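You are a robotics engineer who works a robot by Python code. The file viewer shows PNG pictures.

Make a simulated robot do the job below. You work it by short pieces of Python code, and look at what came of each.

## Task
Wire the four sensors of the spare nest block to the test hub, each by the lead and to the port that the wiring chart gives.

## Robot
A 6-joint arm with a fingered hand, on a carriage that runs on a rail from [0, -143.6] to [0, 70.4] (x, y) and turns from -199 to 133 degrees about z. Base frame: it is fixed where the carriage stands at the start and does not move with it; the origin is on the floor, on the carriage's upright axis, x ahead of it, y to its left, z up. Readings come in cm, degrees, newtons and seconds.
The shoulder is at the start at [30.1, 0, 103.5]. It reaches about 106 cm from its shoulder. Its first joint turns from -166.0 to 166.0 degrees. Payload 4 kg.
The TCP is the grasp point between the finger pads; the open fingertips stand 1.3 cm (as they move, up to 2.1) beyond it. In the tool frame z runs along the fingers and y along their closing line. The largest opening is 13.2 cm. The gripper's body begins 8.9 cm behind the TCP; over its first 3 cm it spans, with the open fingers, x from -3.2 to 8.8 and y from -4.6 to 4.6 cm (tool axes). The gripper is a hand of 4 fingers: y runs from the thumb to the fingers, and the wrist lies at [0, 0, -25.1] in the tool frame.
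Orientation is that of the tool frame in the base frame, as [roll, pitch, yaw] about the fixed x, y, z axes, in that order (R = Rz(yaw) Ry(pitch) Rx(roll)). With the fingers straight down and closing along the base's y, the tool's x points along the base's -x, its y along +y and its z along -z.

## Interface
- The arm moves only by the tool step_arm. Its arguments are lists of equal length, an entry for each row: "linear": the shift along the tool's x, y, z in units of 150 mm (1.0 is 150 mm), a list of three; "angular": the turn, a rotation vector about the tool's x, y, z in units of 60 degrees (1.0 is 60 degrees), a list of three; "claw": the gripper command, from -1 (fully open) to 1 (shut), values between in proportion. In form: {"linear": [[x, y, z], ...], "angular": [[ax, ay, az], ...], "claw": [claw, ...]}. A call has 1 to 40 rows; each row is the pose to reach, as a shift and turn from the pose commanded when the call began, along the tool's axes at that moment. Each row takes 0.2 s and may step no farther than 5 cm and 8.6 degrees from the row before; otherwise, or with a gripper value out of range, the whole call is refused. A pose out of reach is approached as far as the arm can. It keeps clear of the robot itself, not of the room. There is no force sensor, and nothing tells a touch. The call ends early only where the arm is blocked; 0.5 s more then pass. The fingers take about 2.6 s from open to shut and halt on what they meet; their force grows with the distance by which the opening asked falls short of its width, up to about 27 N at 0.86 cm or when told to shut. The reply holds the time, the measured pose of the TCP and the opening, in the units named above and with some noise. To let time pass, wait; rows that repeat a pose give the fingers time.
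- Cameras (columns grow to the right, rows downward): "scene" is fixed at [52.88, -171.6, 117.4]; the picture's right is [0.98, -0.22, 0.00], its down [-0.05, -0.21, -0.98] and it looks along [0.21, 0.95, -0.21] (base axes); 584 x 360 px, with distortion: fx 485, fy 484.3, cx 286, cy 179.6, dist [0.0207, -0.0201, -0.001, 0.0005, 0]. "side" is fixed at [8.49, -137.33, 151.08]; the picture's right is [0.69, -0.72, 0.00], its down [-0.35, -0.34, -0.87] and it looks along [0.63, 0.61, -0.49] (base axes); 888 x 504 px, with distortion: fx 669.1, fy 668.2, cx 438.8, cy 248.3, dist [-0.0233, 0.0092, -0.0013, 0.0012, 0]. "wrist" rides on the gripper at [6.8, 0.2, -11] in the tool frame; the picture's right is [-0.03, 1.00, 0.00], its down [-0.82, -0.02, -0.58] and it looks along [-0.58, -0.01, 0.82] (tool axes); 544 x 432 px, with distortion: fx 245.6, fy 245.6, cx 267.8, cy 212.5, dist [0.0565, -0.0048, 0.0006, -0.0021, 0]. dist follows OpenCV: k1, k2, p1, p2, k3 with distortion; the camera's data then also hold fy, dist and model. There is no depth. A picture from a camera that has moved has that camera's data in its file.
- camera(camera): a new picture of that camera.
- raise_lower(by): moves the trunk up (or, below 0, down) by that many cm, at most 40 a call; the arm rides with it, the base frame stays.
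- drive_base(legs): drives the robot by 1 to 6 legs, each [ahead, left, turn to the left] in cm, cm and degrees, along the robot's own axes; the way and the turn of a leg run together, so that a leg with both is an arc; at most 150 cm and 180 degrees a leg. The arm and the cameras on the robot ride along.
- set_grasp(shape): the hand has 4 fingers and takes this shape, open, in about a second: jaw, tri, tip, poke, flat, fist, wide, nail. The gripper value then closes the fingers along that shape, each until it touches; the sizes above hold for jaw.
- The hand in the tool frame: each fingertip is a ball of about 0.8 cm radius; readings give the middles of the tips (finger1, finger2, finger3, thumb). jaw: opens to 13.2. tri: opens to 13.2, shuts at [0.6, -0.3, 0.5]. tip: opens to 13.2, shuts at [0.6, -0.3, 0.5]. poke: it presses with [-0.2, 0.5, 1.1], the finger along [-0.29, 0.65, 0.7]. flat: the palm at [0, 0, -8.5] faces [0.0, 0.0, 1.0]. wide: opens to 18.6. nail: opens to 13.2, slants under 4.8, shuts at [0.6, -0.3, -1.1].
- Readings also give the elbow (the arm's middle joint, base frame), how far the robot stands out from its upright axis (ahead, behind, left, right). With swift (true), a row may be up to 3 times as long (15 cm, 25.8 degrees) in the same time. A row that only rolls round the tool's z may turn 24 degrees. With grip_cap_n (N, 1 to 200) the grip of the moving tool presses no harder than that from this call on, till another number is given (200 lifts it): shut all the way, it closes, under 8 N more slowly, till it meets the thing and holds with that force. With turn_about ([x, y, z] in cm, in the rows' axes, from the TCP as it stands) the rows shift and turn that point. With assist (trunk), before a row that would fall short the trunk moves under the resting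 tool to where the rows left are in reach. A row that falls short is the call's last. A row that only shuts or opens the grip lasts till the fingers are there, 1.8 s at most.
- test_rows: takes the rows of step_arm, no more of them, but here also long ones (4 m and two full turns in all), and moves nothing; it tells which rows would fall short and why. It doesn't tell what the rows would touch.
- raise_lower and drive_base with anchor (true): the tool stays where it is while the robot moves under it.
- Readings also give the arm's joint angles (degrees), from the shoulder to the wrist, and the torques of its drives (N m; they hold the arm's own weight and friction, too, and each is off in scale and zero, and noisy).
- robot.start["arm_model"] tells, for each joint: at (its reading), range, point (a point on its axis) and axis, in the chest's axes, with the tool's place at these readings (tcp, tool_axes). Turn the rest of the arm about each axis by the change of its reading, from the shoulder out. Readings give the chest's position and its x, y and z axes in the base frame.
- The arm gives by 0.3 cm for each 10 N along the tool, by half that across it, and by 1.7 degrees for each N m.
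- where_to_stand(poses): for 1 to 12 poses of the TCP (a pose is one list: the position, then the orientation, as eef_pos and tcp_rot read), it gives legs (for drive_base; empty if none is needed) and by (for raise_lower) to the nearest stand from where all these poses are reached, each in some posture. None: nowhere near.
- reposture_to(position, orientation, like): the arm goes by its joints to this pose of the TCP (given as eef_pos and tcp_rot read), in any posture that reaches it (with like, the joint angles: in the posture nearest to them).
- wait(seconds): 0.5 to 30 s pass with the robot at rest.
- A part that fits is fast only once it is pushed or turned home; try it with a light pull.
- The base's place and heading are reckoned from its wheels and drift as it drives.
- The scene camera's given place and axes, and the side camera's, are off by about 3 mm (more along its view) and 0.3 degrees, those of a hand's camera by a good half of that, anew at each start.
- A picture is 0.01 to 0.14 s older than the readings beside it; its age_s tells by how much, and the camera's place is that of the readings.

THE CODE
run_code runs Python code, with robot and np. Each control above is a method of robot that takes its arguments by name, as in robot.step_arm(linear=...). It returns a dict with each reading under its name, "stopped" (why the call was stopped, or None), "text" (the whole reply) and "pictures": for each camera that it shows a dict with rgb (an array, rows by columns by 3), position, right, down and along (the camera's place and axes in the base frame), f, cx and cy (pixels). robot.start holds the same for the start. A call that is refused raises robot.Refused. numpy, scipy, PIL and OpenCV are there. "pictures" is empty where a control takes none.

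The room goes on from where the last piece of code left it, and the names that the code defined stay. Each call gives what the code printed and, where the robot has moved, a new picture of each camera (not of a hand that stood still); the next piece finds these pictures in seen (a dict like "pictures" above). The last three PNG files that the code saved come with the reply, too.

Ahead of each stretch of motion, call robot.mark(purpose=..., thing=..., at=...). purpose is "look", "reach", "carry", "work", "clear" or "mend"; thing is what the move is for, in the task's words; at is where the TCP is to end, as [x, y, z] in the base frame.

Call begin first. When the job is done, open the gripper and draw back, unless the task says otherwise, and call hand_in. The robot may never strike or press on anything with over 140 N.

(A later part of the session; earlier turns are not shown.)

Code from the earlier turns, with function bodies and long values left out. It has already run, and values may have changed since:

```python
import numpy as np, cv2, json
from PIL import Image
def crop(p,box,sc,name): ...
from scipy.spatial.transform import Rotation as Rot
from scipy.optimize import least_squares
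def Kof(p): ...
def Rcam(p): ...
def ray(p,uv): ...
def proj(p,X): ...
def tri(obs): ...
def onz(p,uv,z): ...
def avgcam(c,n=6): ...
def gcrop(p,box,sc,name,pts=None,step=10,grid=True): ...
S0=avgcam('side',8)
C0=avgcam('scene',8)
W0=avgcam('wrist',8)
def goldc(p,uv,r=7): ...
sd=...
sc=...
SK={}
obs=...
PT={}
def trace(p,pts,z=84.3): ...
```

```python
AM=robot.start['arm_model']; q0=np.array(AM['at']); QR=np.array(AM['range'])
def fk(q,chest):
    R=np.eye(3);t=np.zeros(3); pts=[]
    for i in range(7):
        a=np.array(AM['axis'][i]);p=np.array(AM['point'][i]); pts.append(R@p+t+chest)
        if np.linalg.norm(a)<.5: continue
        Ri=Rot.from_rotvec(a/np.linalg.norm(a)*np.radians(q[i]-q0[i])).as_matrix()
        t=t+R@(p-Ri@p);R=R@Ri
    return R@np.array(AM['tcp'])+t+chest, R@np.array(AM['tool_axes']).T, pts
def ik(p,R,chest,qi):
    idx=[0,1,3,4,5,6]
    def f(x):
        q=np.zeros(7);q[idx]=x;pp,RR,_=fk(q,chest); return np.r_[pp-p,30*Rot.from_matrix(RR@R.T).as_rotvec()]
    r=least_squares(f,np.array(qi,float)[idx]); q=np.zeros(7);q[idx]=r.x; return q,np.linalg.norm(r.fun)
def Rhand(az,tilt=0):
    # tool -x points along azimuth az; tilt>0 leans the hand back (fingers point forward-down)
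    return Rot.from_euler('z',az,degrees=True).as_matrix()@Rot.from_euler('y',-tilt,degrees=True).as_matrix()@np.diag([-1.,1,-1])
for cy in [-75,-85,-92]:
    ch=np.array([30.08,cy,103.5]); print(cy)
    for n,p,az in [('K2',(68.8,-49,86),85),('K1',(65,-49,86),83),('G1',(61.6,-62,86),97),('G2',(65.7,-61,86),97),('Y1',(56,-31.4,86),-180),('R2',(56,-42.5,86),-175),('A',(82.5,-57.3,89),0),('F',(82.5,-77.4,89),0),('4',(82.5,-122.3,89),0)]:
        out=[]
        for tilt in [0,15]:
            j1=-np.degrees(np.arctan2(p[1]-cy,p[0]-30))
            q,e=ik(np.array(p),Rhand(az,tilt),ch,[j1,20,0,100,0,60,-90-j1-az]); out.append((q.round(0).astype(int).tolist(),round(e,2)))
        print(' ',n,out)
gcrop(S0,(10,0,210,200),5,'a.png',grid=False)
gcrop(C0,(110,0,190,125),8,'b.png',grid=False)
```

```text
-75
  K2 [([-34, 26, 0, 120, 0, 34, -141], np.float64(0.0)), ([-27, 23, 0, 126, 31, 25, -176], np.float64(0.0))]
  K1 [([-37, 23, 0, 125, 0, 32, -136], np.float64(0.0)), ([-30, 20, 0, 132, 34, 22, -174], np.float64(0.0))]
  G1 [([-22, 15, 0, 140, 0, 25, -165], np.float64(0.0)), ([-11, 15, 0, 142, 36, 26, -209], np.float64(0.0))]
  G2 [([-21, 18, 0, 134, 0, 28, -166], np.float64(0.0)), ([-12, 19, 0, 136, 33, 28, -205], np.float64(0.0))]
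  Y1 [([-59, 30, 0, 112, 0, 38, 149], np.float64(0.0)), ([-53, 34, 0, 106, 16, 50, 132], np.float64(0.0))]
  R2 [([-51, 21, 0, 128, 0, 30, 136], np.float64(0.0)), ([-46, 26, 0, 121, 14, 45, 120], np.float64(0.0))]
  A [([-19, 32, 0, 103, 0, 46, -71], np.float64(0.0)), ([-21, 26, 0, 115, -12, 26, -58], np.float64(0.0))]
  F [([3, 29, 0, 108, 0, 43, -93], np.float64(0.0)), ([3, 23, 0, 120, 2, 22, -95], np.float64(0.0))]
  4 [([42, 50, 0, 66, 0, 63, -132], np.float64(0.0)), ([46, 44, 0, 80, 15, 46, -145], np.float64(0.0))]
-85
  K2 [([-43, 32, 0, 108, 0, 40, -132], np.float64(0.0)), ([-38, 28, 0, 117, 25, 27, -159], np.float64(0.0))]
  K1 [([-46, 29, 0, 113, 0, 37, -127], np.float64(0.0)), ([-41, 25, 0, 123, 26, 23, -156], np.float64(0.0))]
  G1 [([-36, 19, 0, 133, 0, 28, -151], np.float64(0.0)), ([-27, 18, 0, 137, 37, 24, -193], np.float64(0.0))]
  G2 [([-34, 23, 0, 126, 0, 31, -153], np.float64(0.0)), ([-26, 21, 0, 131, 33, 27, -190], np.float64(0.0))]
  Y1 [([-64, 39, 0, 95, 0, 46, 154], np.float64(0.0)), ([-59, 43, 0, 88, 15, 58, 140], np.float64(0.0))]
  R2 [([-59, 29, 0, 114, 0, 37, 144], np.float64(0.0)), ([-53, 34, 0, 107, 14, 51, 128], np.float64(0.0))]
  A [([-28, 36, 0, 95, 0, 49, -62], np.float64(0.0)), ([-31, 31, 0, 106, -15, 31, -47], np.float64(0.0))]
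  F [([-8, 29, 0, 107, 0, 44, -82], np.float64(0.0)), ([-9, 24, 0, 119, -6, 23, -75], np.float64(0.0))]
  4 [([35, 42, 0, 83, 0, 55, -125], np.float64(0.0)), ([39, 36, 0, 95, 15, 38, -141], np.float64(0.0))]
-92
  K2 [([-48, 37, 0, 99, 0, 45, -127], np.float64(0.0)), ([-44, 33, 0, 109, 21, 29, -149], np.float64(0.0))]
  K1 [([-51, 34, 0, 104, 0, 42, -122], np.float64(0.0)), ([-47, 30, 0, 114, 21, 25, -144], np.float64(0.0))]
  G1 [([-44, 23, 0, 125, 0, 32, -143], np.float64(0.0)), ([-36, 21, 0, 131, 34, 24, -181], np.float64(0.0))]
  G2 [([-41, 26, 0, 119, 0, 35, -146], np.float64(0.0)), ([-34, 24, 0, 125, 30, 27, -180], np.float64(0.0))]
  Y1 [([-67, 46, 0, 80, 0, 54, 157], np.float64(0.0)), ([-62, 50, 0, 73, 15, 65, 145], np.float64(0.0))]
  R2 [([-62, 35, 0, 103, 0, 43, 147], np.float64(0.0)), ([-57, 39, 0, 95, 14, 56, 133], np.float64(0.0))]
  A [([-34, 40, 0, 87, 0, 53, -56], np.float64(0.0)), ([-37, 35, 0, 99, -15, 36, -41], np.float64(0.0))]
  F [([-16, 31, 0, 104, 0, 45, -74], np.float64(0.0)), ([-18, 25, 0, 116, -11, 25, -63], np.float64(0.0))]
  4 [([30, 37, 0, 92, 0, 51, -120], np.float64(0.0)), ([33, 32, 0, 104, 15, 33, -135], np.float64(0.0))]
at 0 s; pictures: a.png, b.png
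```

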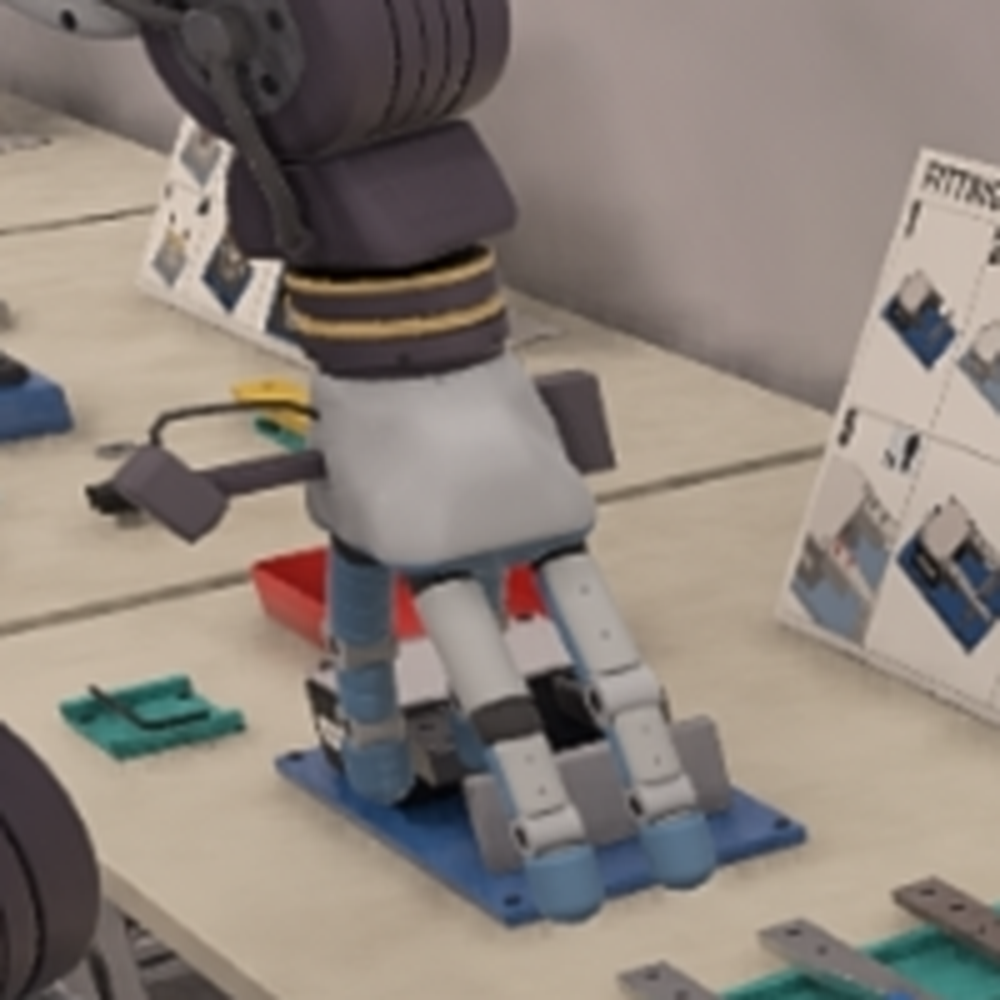

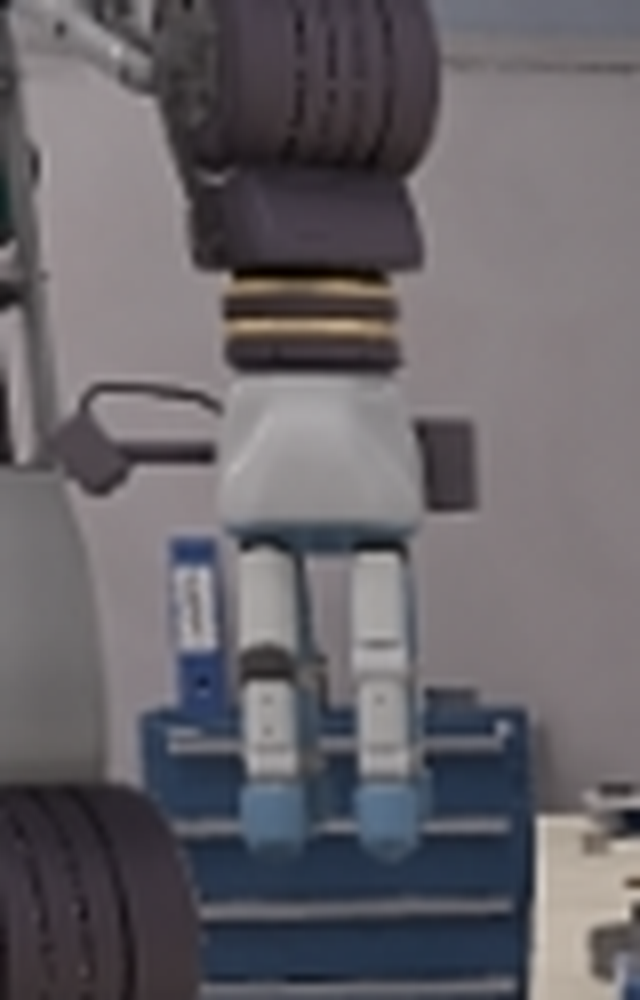

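```python
def show(r,keys=('time','stopped','eef_pos','tcp_rot','width','fingertips','joint angles','joint torques')):
    for k in keys: print(k,':',r.get(k))
def Rof(r): return Rot.from_euler('xyz',r['tcp_rot'],degrees=True).as_matrix()
robot.mark(purpose='reach',thing='black lead, first plug',at=[68.9,-49.2,85.6])
r=robot.drive_base(legs=[[0,-82,0]])
print(r['text']); print(list(r['pictures'].keys()))
```

```text
time: 4.3
eef_pos: [45.33, -109.65, 109.87]
tcp_rot: [-180.0, 0.0, 179.9]
width: 13.19
shape: jaw
fingertips: [[1.8, 7.39, 0.53], [-1.85, 7.37, 0.47], [-1.76, -7.42, 0.5], [1.76, -7.42, 0.45]]
joint angles: [60.6, -12.5, 0.0, 125.0, 0.0, 67.5, -150.6]
joint torques: [-0.19, -4.68, 0.45, -7.0, -0.13, 0.01, 0.07]
elbow: [27.28, -78.42, 146.1]
trunk travel left (down, up): [-35.0, 27.8]
robot x, y, heading: [-0.03, -82.75, -0.0]
stands out: [50.9, 30.0, 176.1, 83.9]
chest position: [30.05, -82.67, 103.47]
chest axes: [[1.0, 0.0, 0.0], [0.0, 1.0, 0.0001], [0.0, -0.0001, 1.0]]
[]
at 4 s; pictures: scene, wrist, side
```

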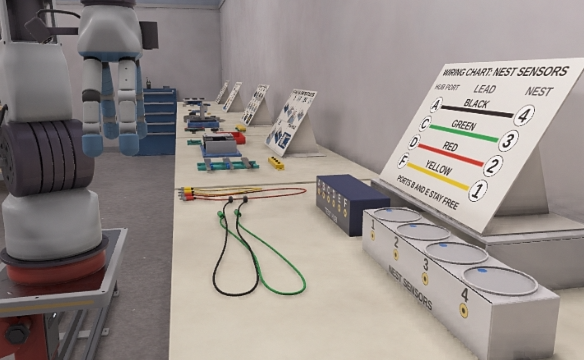

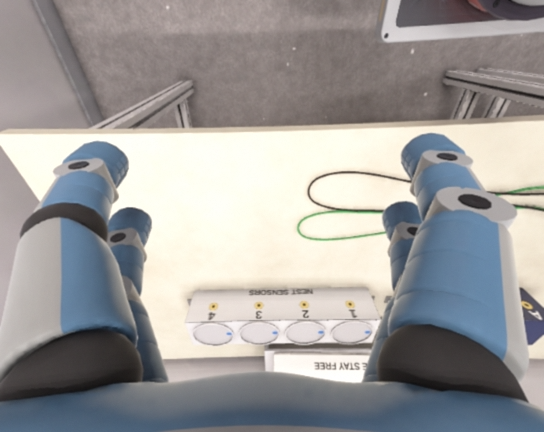

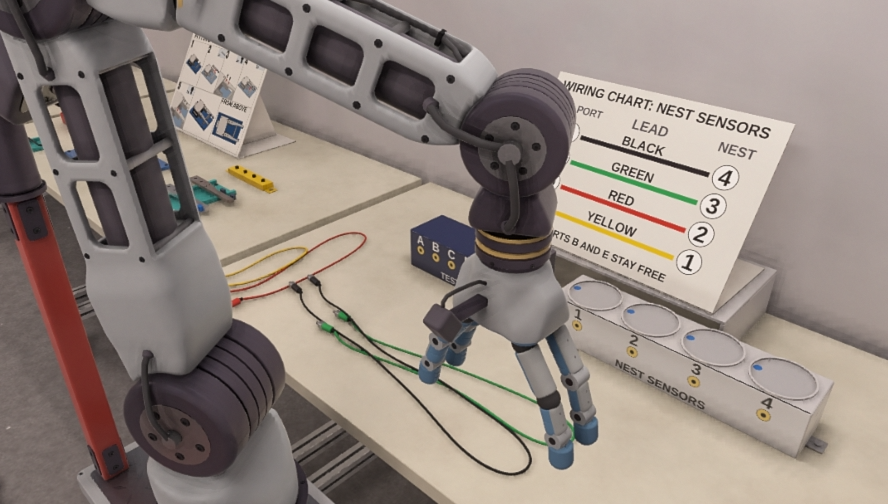

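```python
W1=avgcam('wrist',8)
for k in '1234':
    uv=proj(W1,SK[k]); g=goldc(W1,uv,7); print(k,uv.round(1),g.round(1))
from scipy.interpolate import CubicSpline, PchipInterpolator
from scipy.spatial.transform import Slerp
class St: pass
cmd=St(); cmd.p=np.array(r['eef_pos'],float); cmd.R=Rhand(0); cmd.az=0.; cmd.w=13.2
def claw(w): return float(np.clip(1-2*w/13.2,-1,1))
def mkrows(poses):
    lin=[];ang=[];cl=[]
    for p,R,w in poses:
        lin.append((cmd.R.T@(np.array(p)-cmd.p)/15).tolist())
        ang.append((Rot.from_matrix(cmd.R.T@R).as_rotvec()/np.radians(60)).tolist()); cl.append(claw(w))
    return dict(linear=lin,angular=ang,claw=cl)
LOG=[]
def run(poses,**kw):
    r=robot.step_arm(**mkrows(poses),**kw)
    cmd.p=np.array(poses[-1][0],float);cmd.R=poses[-1][1];cmd.w=poses[-1][2]
    LOG.append((cmd.p.copy(),cmd.R.copy(),r))
    e=np.array(r['eef_pos'])-cmd.p; er=np.degrees(Rot.from_matrix(Rof(r)@cmd.R.T).as_rotvec())
    print('t',r['time'],'stop',r['stopped'],'pos',r['eef_pos'],'err',e.round(2),'rot err',er.round(1),'w',r['width'])
    return r
def azof(R):
    v=-R[:,0]; return np.degrees(np.arctan2(v[1],v[0]))
def path(wps,vmax=3.6,amax=7.0,n=None,wopen=None):
    """wps: list of (x,y,z,az,tilt,w) after the present one; smooth path with eased ends"""
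    W=np.array([[*cmd.p,cmd.az,getattr(cmd,'tilt',0),cmd.w]]+[list(w) for w in wps],float)
    d=np.diff(W,axis=0); seg=np.maximum.reduce([np.linalg.norm(d[:,:3],axis=1)/vmax,np.hypot(d[:,3],d[:,4])/amax,np.full(len(d),1e-2)])
    s=np.r_[0,np.cumsum(seg)]; f=PchipInterpolator(s,W,axis=0)
    N=n or max(2,int(np.ceil(s[-1]*1.0+2)))
    while True:
        t=np.arange(1,N+1)/N; a=min(.5,2.5/N)
        u=np.where(t<a,t*t/(2*a),np.where(t>1-a,1-a-(1-t)**2/(2*a),t-a/2))/(1-a)
        Q=f(u*s[-1]); D=np.diff(np.vstack([W[0],Q]),axis=0)
        if np.linalg.norm(D[:,:3],axis=1).max()<4.8 and np.hypot(D[:,3],D[:,4]).max()<8.3: break
        N+=1
    return [(q[:3],Rhand(q[3],q[4]),q[5]) for q in Q], W[-1]
def go(wps,test=False,**kw):
    pk={k:kw.pop(k) for k in ['vmax','amax','n'] if k in kw}
    poses,last=path(wps,**pk)
    if test:
        t=robot.test_rows(**mkrows(poses)); print(len(poses),t['text']); return
    for i in range(0,len(poses),40): r=run(poses[i:i+40],**kw)
    cmd.az=last[3];cmd.tilt=last[4]; return r
def tcp_for(pinch,az,tilt=0,zt=0.5):
    return np.array(pinch,float)-Rhand(az,tilt)@np.array([-1.8,0,zt])
go([(58,-80,103,42,0,7),(68.6,-49.5,91.5,85,0,2.4)],test=True)
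```

```text
1 [350.  304.6] [349.7 304. ]
2 [304.5 304.9] [303.7 304.3]
3 [259.5 305.5] [258.4 305.1]
4 [214.5 306.6] [213.  306.2]
21 would fall short: row 1, 2, 3, 4, 5, 6, 7, 8, 9, 10, 11, 12, 13, 14, 15, 16, 17, 18, 19, 20, 21 (row 1: the arm would meet the robot's body; short by 0.6 cm and 1.0 degrees; another posture of the arm reaches the last pose; with assist the robot looks for a place from which the rows are in reach)
fingertips at the last pose, as now bent (base frame): [[61.0, -50.7, 91.1], [61.4, -47.1, 91.1], [76.1, -48.4, 91.1], [75.8, -52.0, 91.1]]
at 4 s; pictures: scene, wrist, side
```

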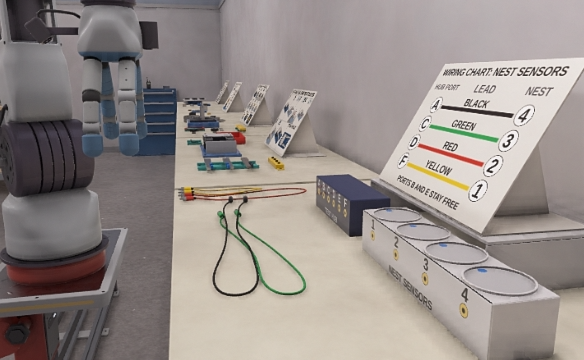

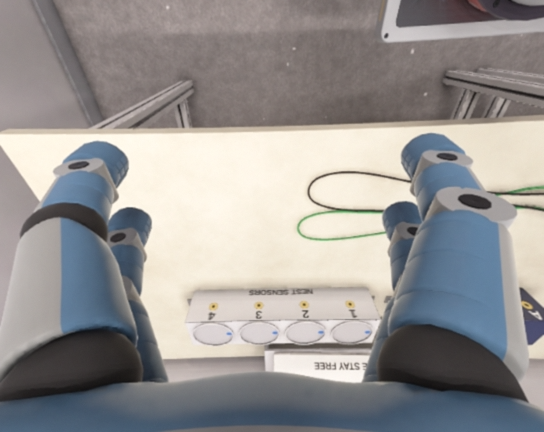

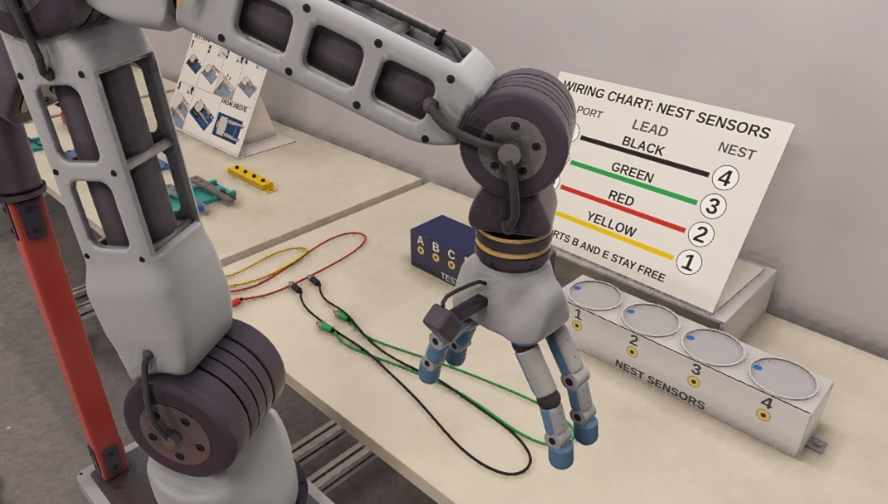

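```python
go([(56,-104,108,0,0,12),(66,-78,101,40,0,6),(68.6,-49.5,91.5,85,0,2.4)],test=True)
go([(55,-109.6,110,0,0,12)],test=True)
go([(45.3,-109.6,112,0,0,12)],test=True)
```

```text
22 every row is in reach
fingertips at the last pose, as now bent (base frame): [[61.0, -50.7, 91.1], [61.4, -47.1, 91.1], [76.1, -48.4, 91.1], [75.8, -52.0, 91.1]]
5 every row is in reach
fingertips at the last pose, as now bent (base frame): [[53.2, -102.3, 109.5], [56.8, -102.3, 109.5], [56.8, -117.1, 109.5], [53.2, -117.1, 109.5]]
3 would fall short: row 2, 3 (row 2: the arm would meet the robot's body; short by 1.5 cm and 0.0 degrees; the last pose is in reach with the trunk moved by 5.0 cm; with assist the robot looks for a place from which the rows are in reach)
fingertips at the last pose, as now bent (base frame): [[43.5, -102.3, 111.5], [47.1, -102.3, 111.5], [47.1, -117.1, 111.5], [43.5, -117.1, 111.5]]
at 4 s; pictures: scene, wrist, side
```

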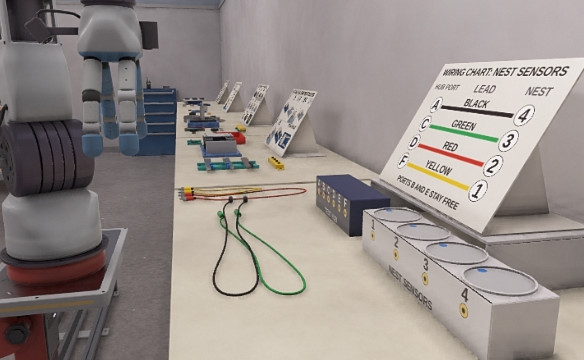

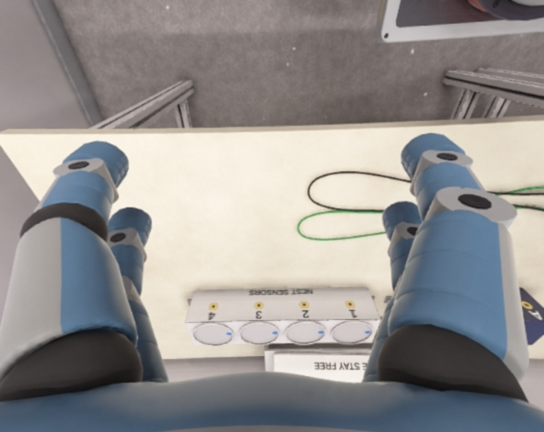

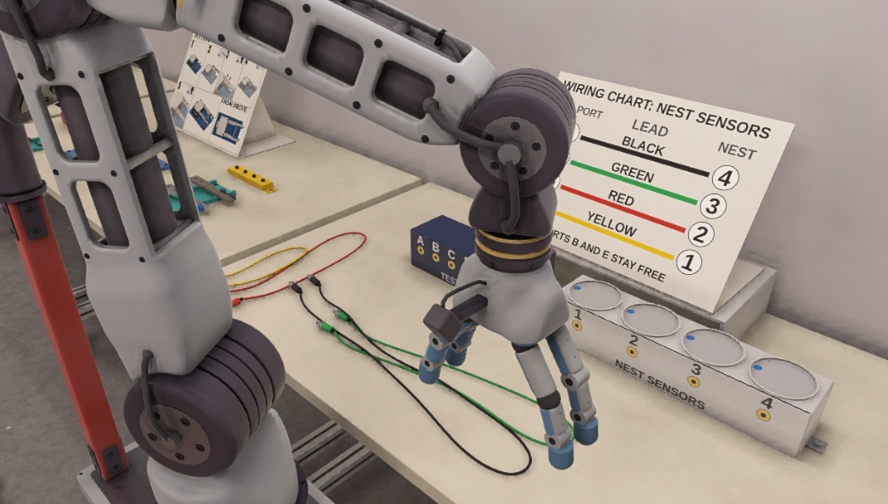

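```python
r=go([(56,-104,108,0,0,12),(66,-78,101,40,0,6),(68.6,-49.5,90.5,85,0,2.4)]); show(r)
W2=avgcam('wrist',6)
gcrop(W2,(150,100,390,340),5,'a.png',step=20)
S=avgcam('scene',3); gcrop(S,(190,120,310,230),8,'b.png')
```

```text
t 9.2 stop None pos [68.64, -49.57, 90.57] err [ 0.04 -0.07  0.07] rot err [-0.  -0.1 -0.1] w 2.3
time : 9.2
stopped : None
eef_pos : [68.64, -49.57, 90.57]
tcp_rot : [-179.9, 0.0, -95.1]
width : 2.3
fingertips : [[1.76, 2.08, 0.54], [-1.83, 1.96, 0.65], [-1.81, -1.9, 0.62], [1.73, -2.01, 0.53]]
joint angles : [-40.8, 25.4, 0.0, 110.7, -0.1, 43.8, -134.1]
joint torques : [0.33, -15.01, 0.52, -5.71, -0.01, -0.04, 0.0]
at 9 s; pictures: scene, wrist, side, a.png, b.png
```

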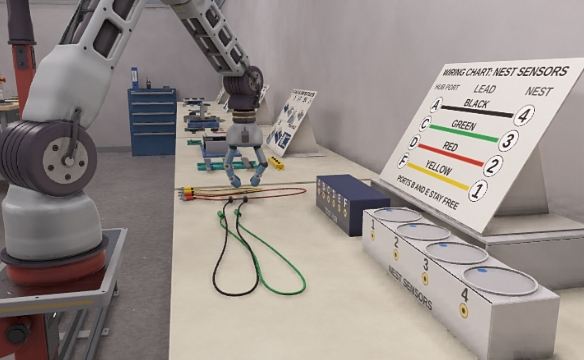

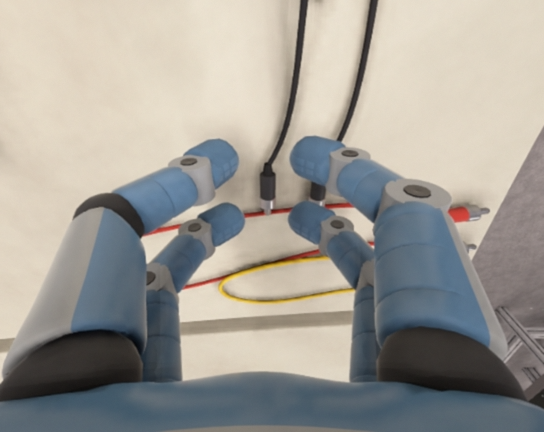

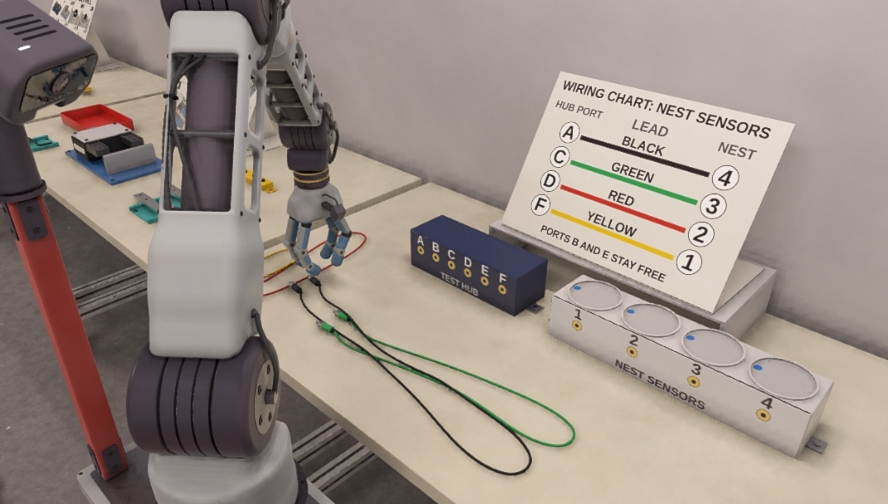

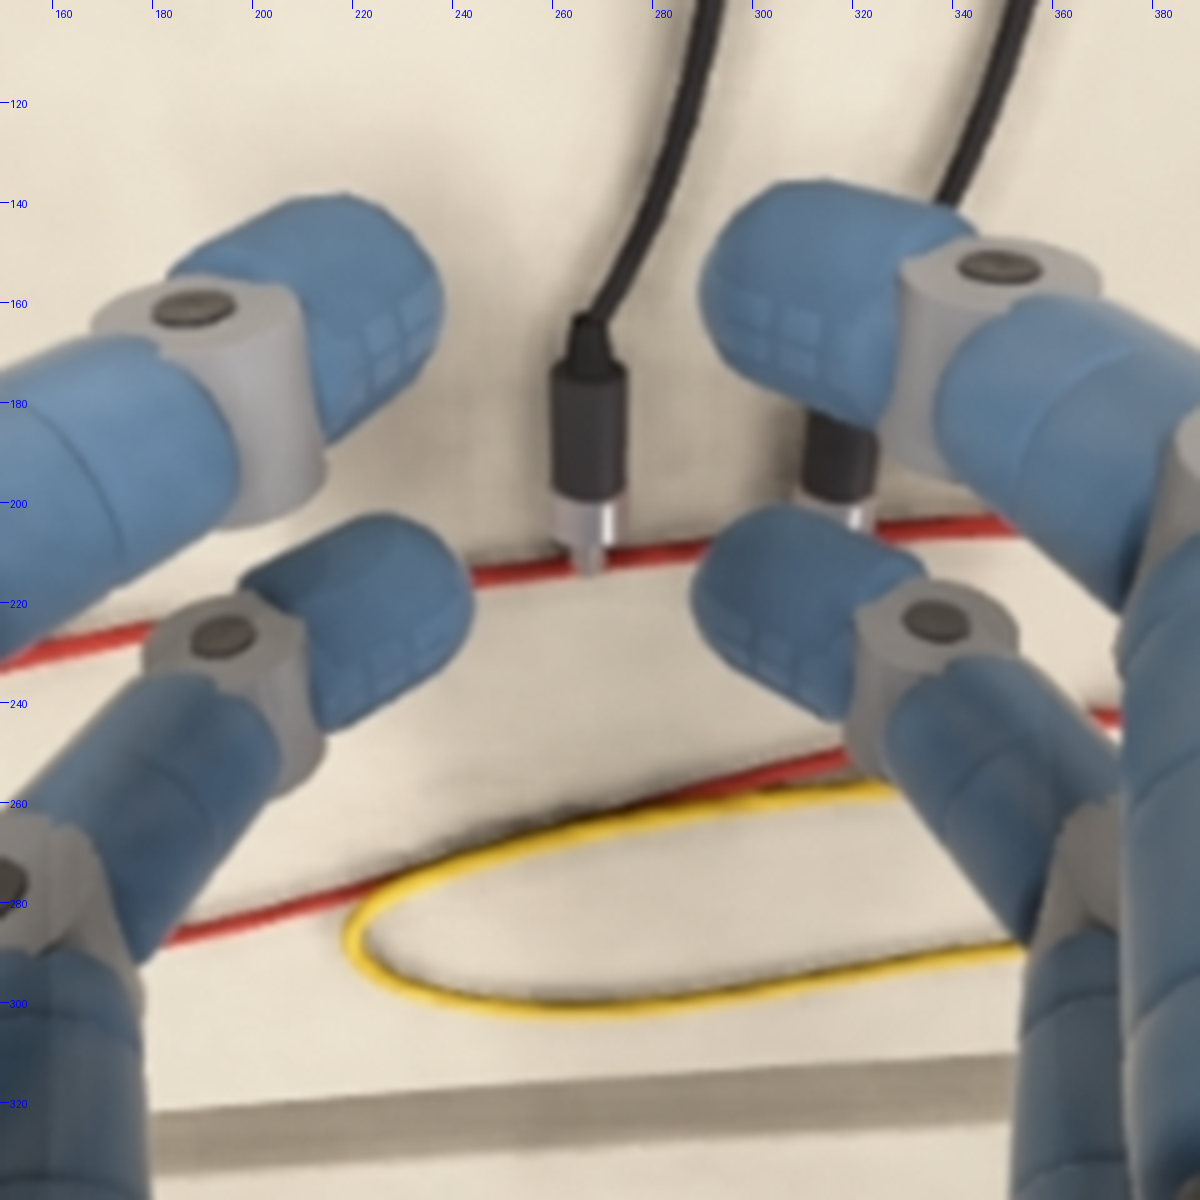

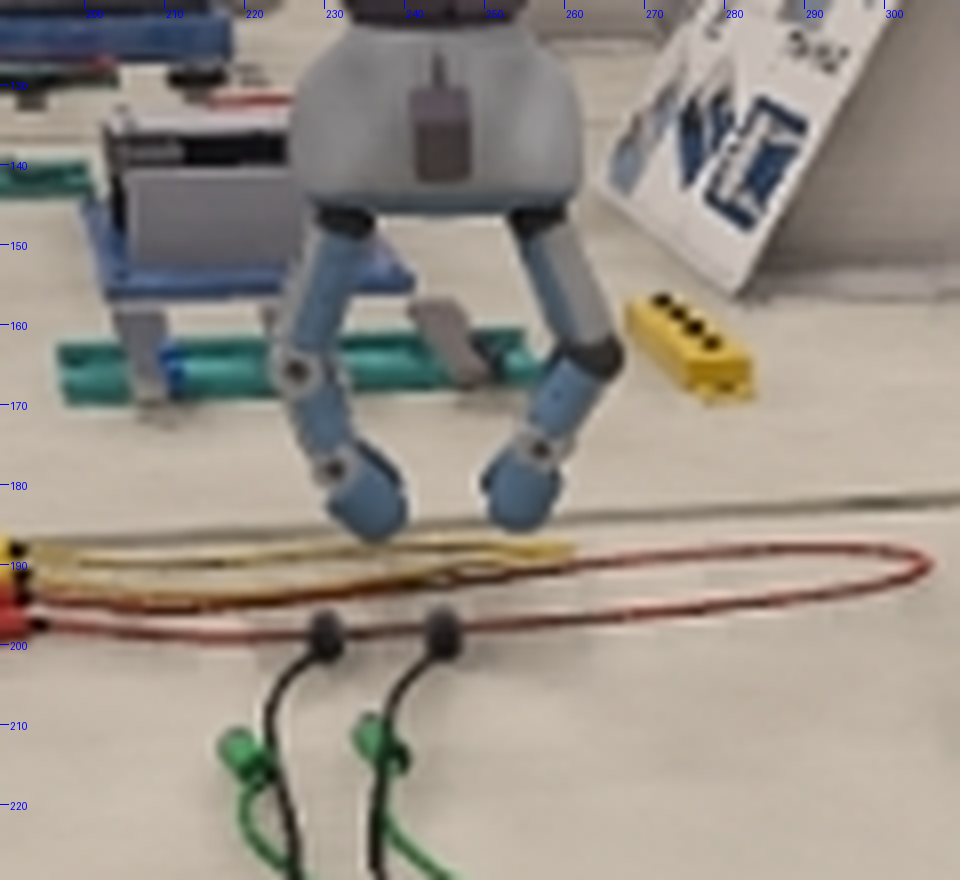

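```python
from PIL import ImageDraw
# plug model: (s0,s1,radius) from the pin tip backwards
PM=[(0,0.9,0.25),(0.9,1.9,0.62),(1.9,3.95,0.6),(3.95,4.6,0.3)]
def axisdir(az,el): a,e=np.radians(az),np.radians(el); return np.array([np.cos(a)*np.cos(e),np.sin(a)*np.cos(e),np.sin(e)])
def circ(c,d,rad,n=32):
    u=np.cross(d,[0,0,1.]) if abs(d[2])<.9 else np.cross(d,[1.,0,0]);u/=np.linalg.norm(u);v=np.cross(d,u);t=np.linspace(0,2*np.pi,n)
    return c+rad*(np.outer(np.cos(t),u)+np.outer(np.sin(t),v))
def plugcurves(tip,d): return [circ(np.array(tip)-d*s,d,rad) for s0,s1,rad in PM for s in (s0,s1)]
def over(p,box,sc,name,curves=(),pts=None,step=10):
    gcrop(p,box,sc,name,pts=None if pts is None else proj(p,pts),step=step)
    im=Image.open(name);d=ImageDraw.Draw(im)
    for c in curves:
        uv=proj(p,c); d.line([tuple(x) for x in (uv-np.array(box[:2])+.5)*sc],fill=(0,255,0))
    im.save(name)
def tips(r): return np.array(r['eef_pos'])+np.array(r['fingertips'])@Rof(r).T
gcrop(W2,(237,150,297,225),14,'a.png',step=5)
for n,uv,z in [('tip top',(267.5,214.5),84.85),('collar front top',(267.5,208.8),85.22),('body front top',(267.3,199.7),85.2),('body rear top',(267.2,176),85.2),('rear',(267.3,162),84.4)]:
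    print(n,onz(W2,uv,z).round(2))
a=onz(W2,(267.5,214.5),84.85);b=onz(W2,(267.2,176),85.2);az=np.degrees(np.arctan2(*(a-b)[1::-1]));print(az)
tip=np.array([a[0],a[1],84.6])
over(W2,(190,130,350,250),7,'b.png',plugcurves(tip,axisdir(az,0)),tips(r))
over(S0,(285,262,335,302),16,'c.png',plugcurves(tip,axisdir(az,0)))
```

```text
tip top [ 69.14 -44.31  84.85]
collar front top [ 69.05 -45.13  85.22]
body front top [ 68.97 -45.99  85.2 ]
body rear top [ 68.74 -48.04  85.2 ]
rear [ 68.65 -48.79  84.4 ]
83.8807412365036
at 9 s; pictures: a.png, b.png, c.png
```

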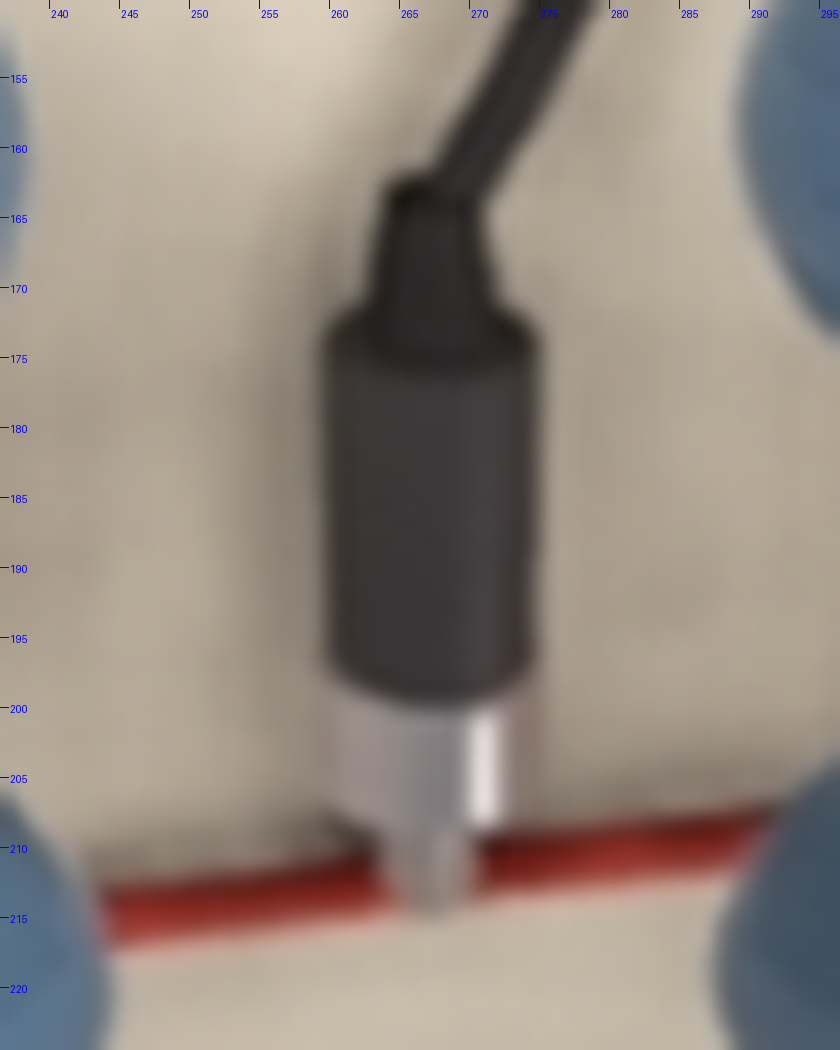

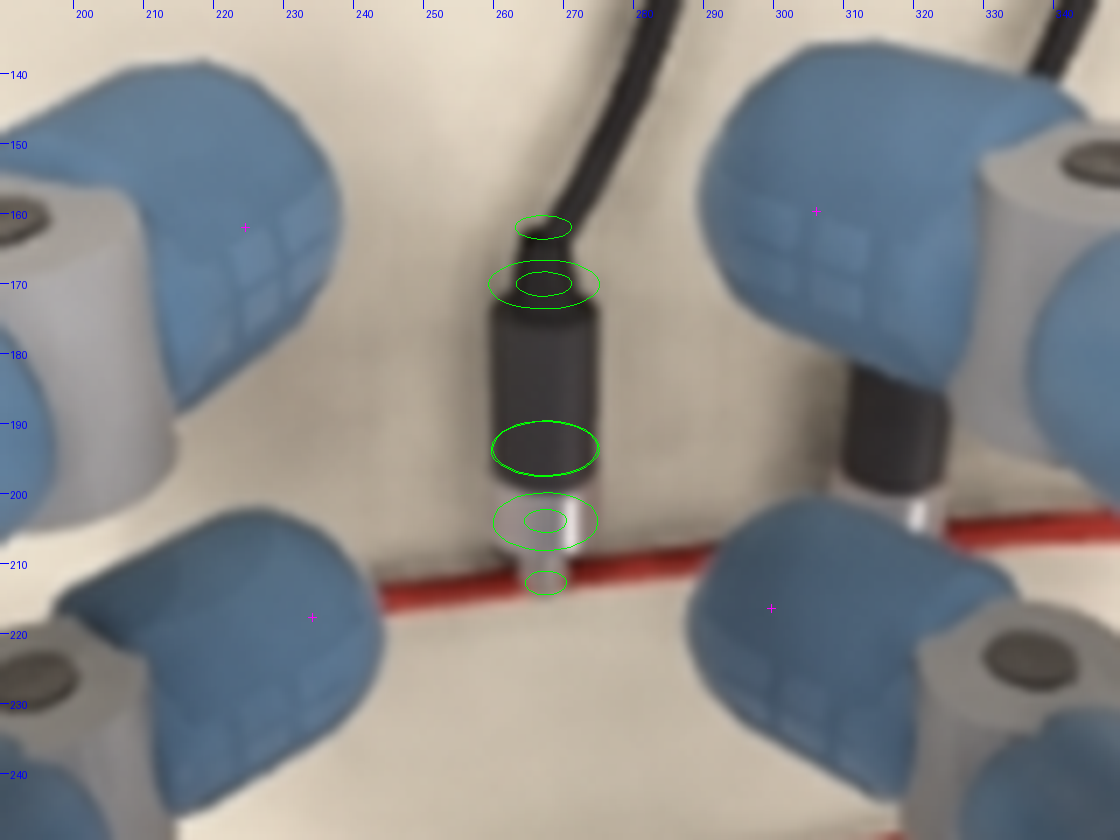

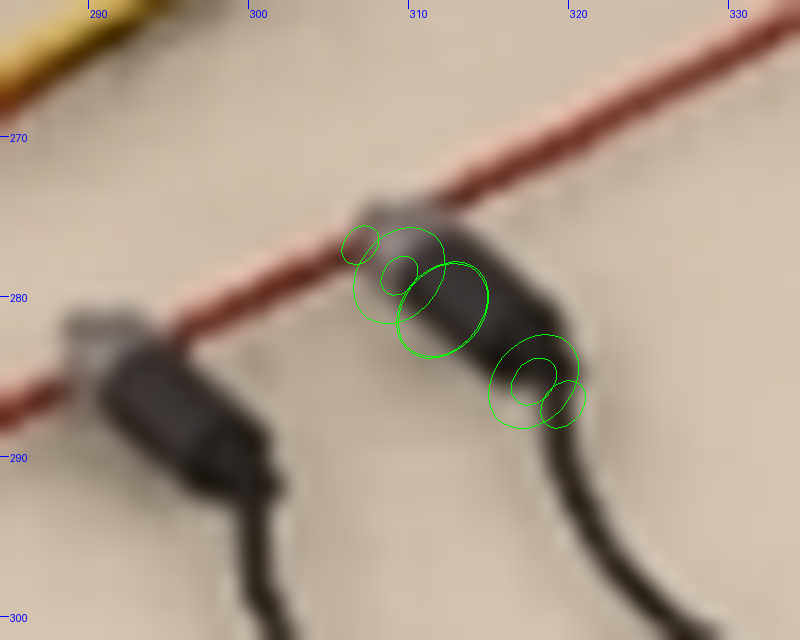

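```python
PM=[(0,0.85,0.27),(0.85,1.7,0.62),(1.7,3.75,0.6),(3.75,4.5,0.3)]
x=robot.camera(camera='wrist'); print(x.keys()); print(x['text'])
L=[robot.camera(camera='wrist') for i in range(8)]
print(np.array([l['pictures']['wrist']['position'] for l in L]))
print(np.array([l['pictures']['wrist']['along'] for l in L]))
if 'eef_pos' in x: print(np.array([l['eef_pos'] for l in L]))
T=tcp_for((68.76,-47.25,84.82),84,-6,0.62);print(T)
go([(T[0],T[1],T[2]+2,84,-6,2.0),(*T,84,-6,2.0)],test=True,vmax=1.5)
```

```text
dict_keys(['stopped', 'text', 'taken', 'pictures'])
taken
[[ 67.75 -56.27 101.6 ]
 [ 67.75 -56.27 101.6 ]
 [ 67.75 -56.27 101.6 ]
 [ 67.75 -56.27 101.6 ]
 [ 67.75 -56.27 101.6 ]
 [ 67.75 -56.27 101.6 ]
 [ 67.75 -56.27 101.6 ]
 [ 67.75 -56.27 101.6 ]]
[[ 0.0656  0.5734 -0.8166]
 [ 0.0656  0.5734 -0.8166]
 [ 0.0656  0.5734 -0.8166]
 [ 0.0656  0.5734 -0.8166]
 [ 0.0656  0.5734 -0.8166]
 [ 0.0656  0.5734 -0.8166]
 [ 0.0656  0.5734 -0.8166]
 [ 0.0656  0.5734 -0.8166]]
[ 68.57965372 -48.96588022  85.62475481]
6 every row is in reach
fingertips at the last pose, as now bent (base frame): [[66.4, -50.7, 85.3], [66.7, -47.1, 84.9], [70.7, -47.5, 84.9], [70.3, -51.1, 85.4]]
at 9 s; pictures: scene, wrist, side
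```

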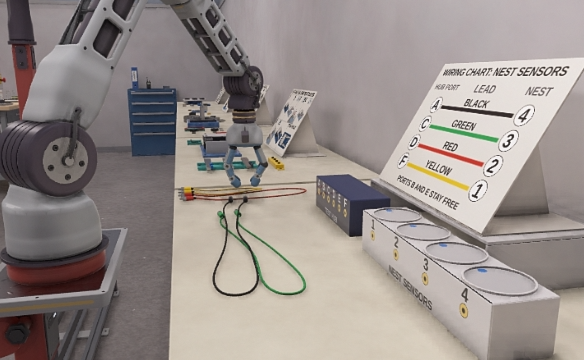

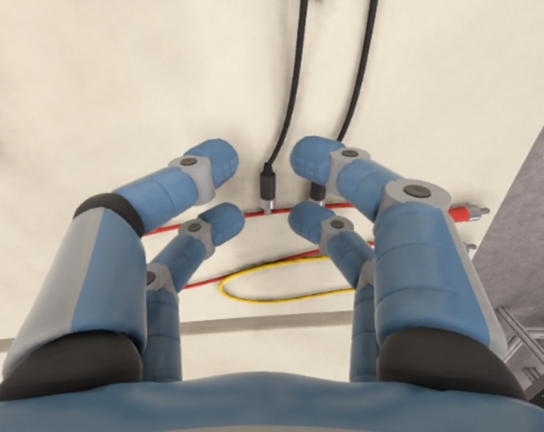

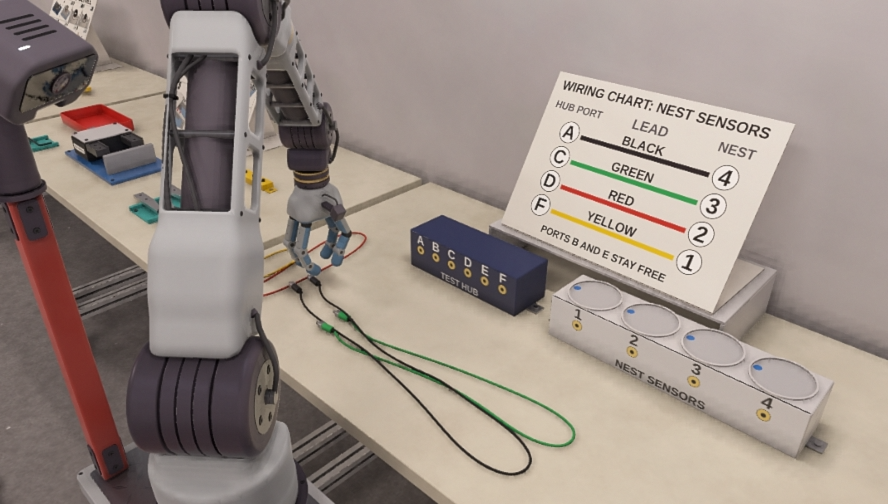

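```python
r=go([(T[0],T[1],T[2]+2,84,-6,2.0),(*T,84,-6,2.0)],vmax=1.5); show(r)
W3=avgcam('wrist',6); print(W3['position'], cmd.p+cmd.R@np.array([6.8,.2,-11]))
over(W3,(190,130,350,260),7,'a.png',plugcurves(tip,axisdir(az,0)),tips(r))
S=avgcam('scene',4); gcrop(S,(210,160,280,220),14,'b.png')
```

```text
t 10.9 stop None pos [68.43, -49.01, 85.61] err [-0.15 -0.04 -0.01] rot err [ 0.4 -0.1 -0.1] w 1.96
time : 10.9
stopped : None
eef_pos : [68.43, -49.01, 85.61]
tcp_rot : [-179.9, -5.6, -96.1]
width : 1.96
fingertips : [[1.82, 1.68, 0.45], [-1.85, 1.57, 0.55], [-1.87, -1.77, 0.52], [1.85, -1.75, 0.49]]
joint angles : [-43.1, 32.3, 0.0, 108.4, -5.5, 43.8, -126.7]
joint torques : [-0.55, -16.09, 0.56, -5.52, -0.07, 0.18, 0.09]
[ 67.7  -54.73  97.4 ] [ 67.79403779 -54.52716207  97.27528921]
at 11 s; pictures: scene, wrist, side, a.png, b.png
```

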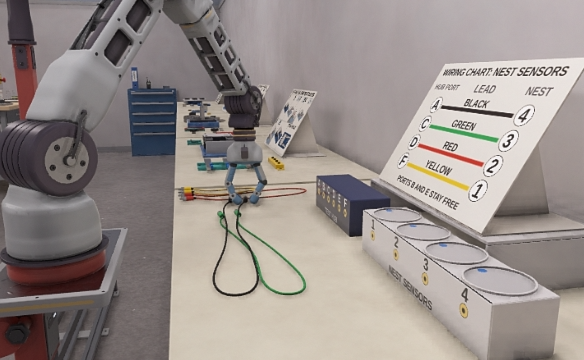

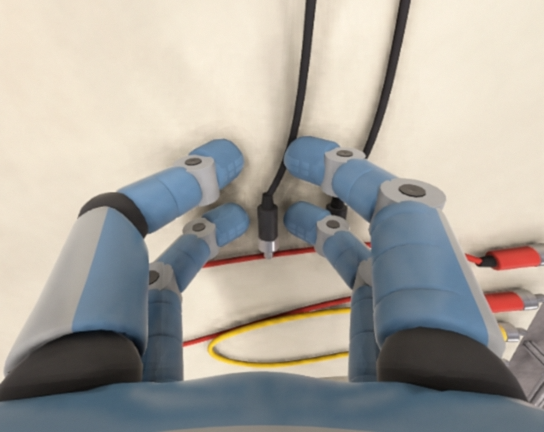

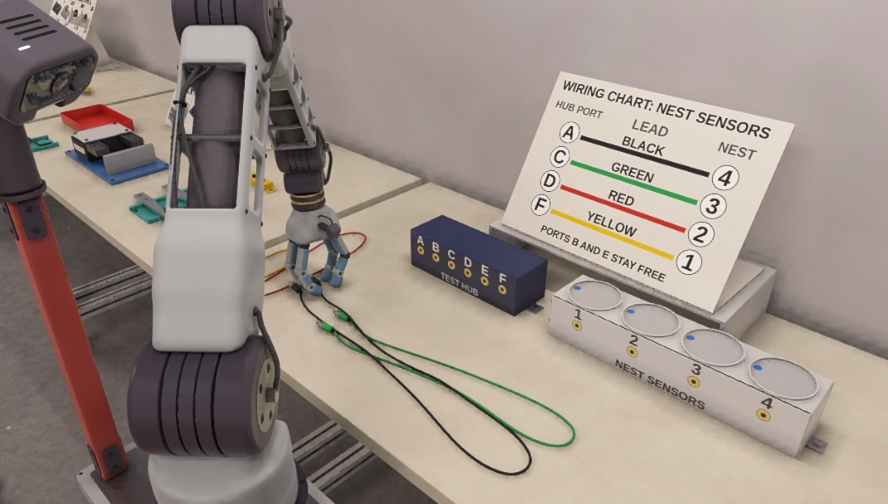

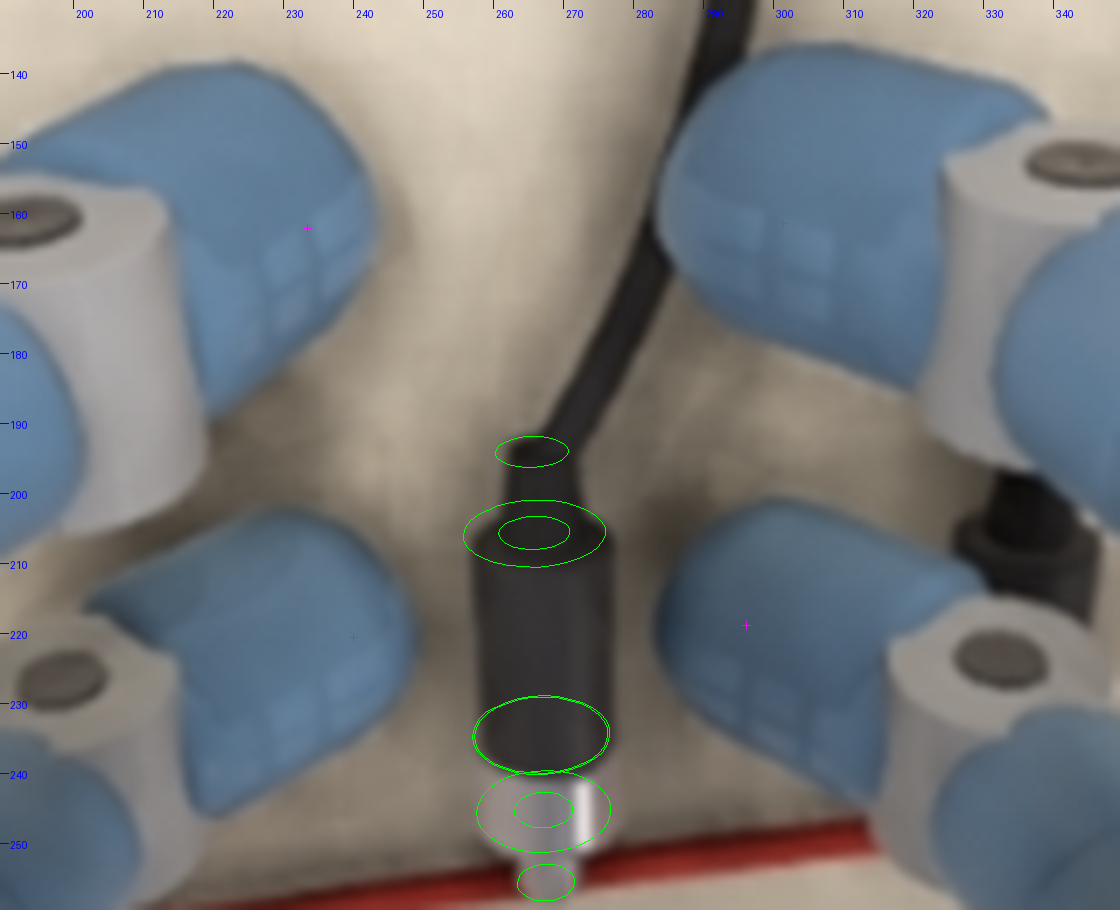

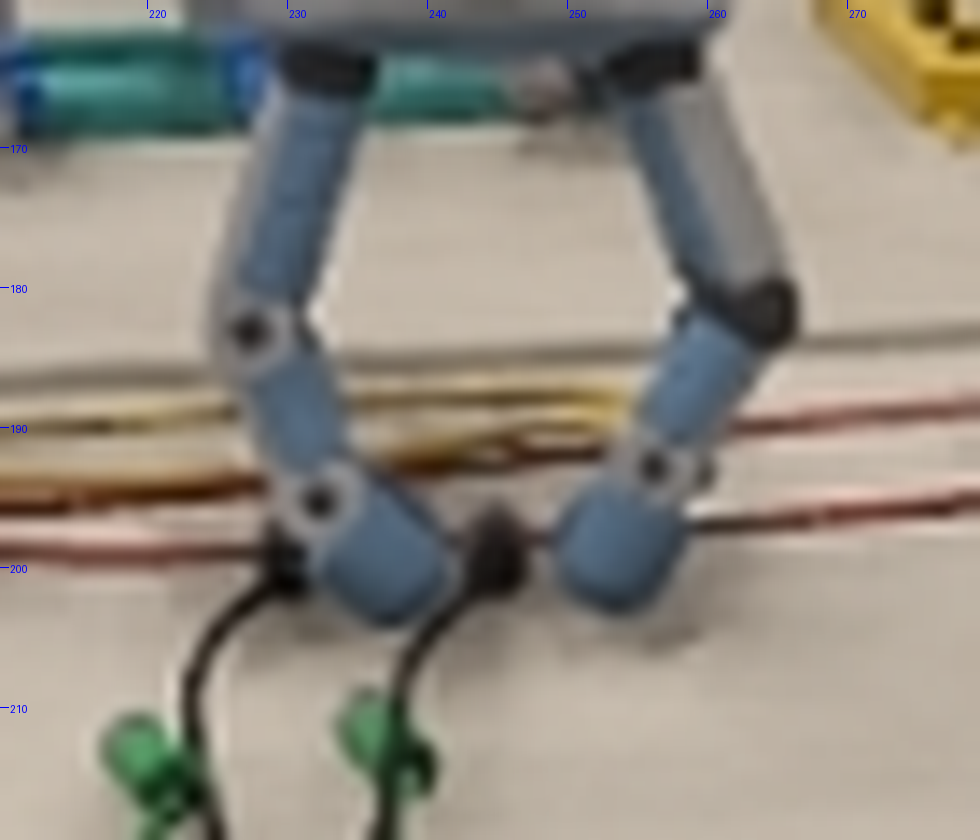

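```python
T2=T+np.array([0.03,0,-0.08])
r=run([(T2,cmd.R,2.0),(T2,cmd.R,0.3),(T2,cmd.R,0.3)]); show(r)
W4=avgcam('wrist',6)
over(W4,(190,130,350,270),7,'a.png',plugcurves(tip,axisdir(az,0)),tips(r))
```

```text
t 13.6 stop None pos [68.43, -48.96, 85.56] err [-0.18  0.01  0.02] rot err [ 0.4 -0.1 -0.1] w 0.66
time : 13.6
stopped : None
eef_pos : [68.43, -48.96, 85.56]
tcp_rot : [-179.9, -5.6, -96.1]
width : 0.66
fingertips : [[1.78, 0.34, 0.2], [-1.77, 1.16, 0.51], [-1.87, -1.14, 0.49], [1.81, -0.73, 0.31]]
joint angles : [-43.1, 32.3, 0.0, 108.4, -5.5, 43.7, -126.7]
joint torques : [-0.07, -16.01, 0.44, -5.05, -0.08, 0.12, 0.03]
at 14 s; pictures: scene, wrist, side, a.png
```

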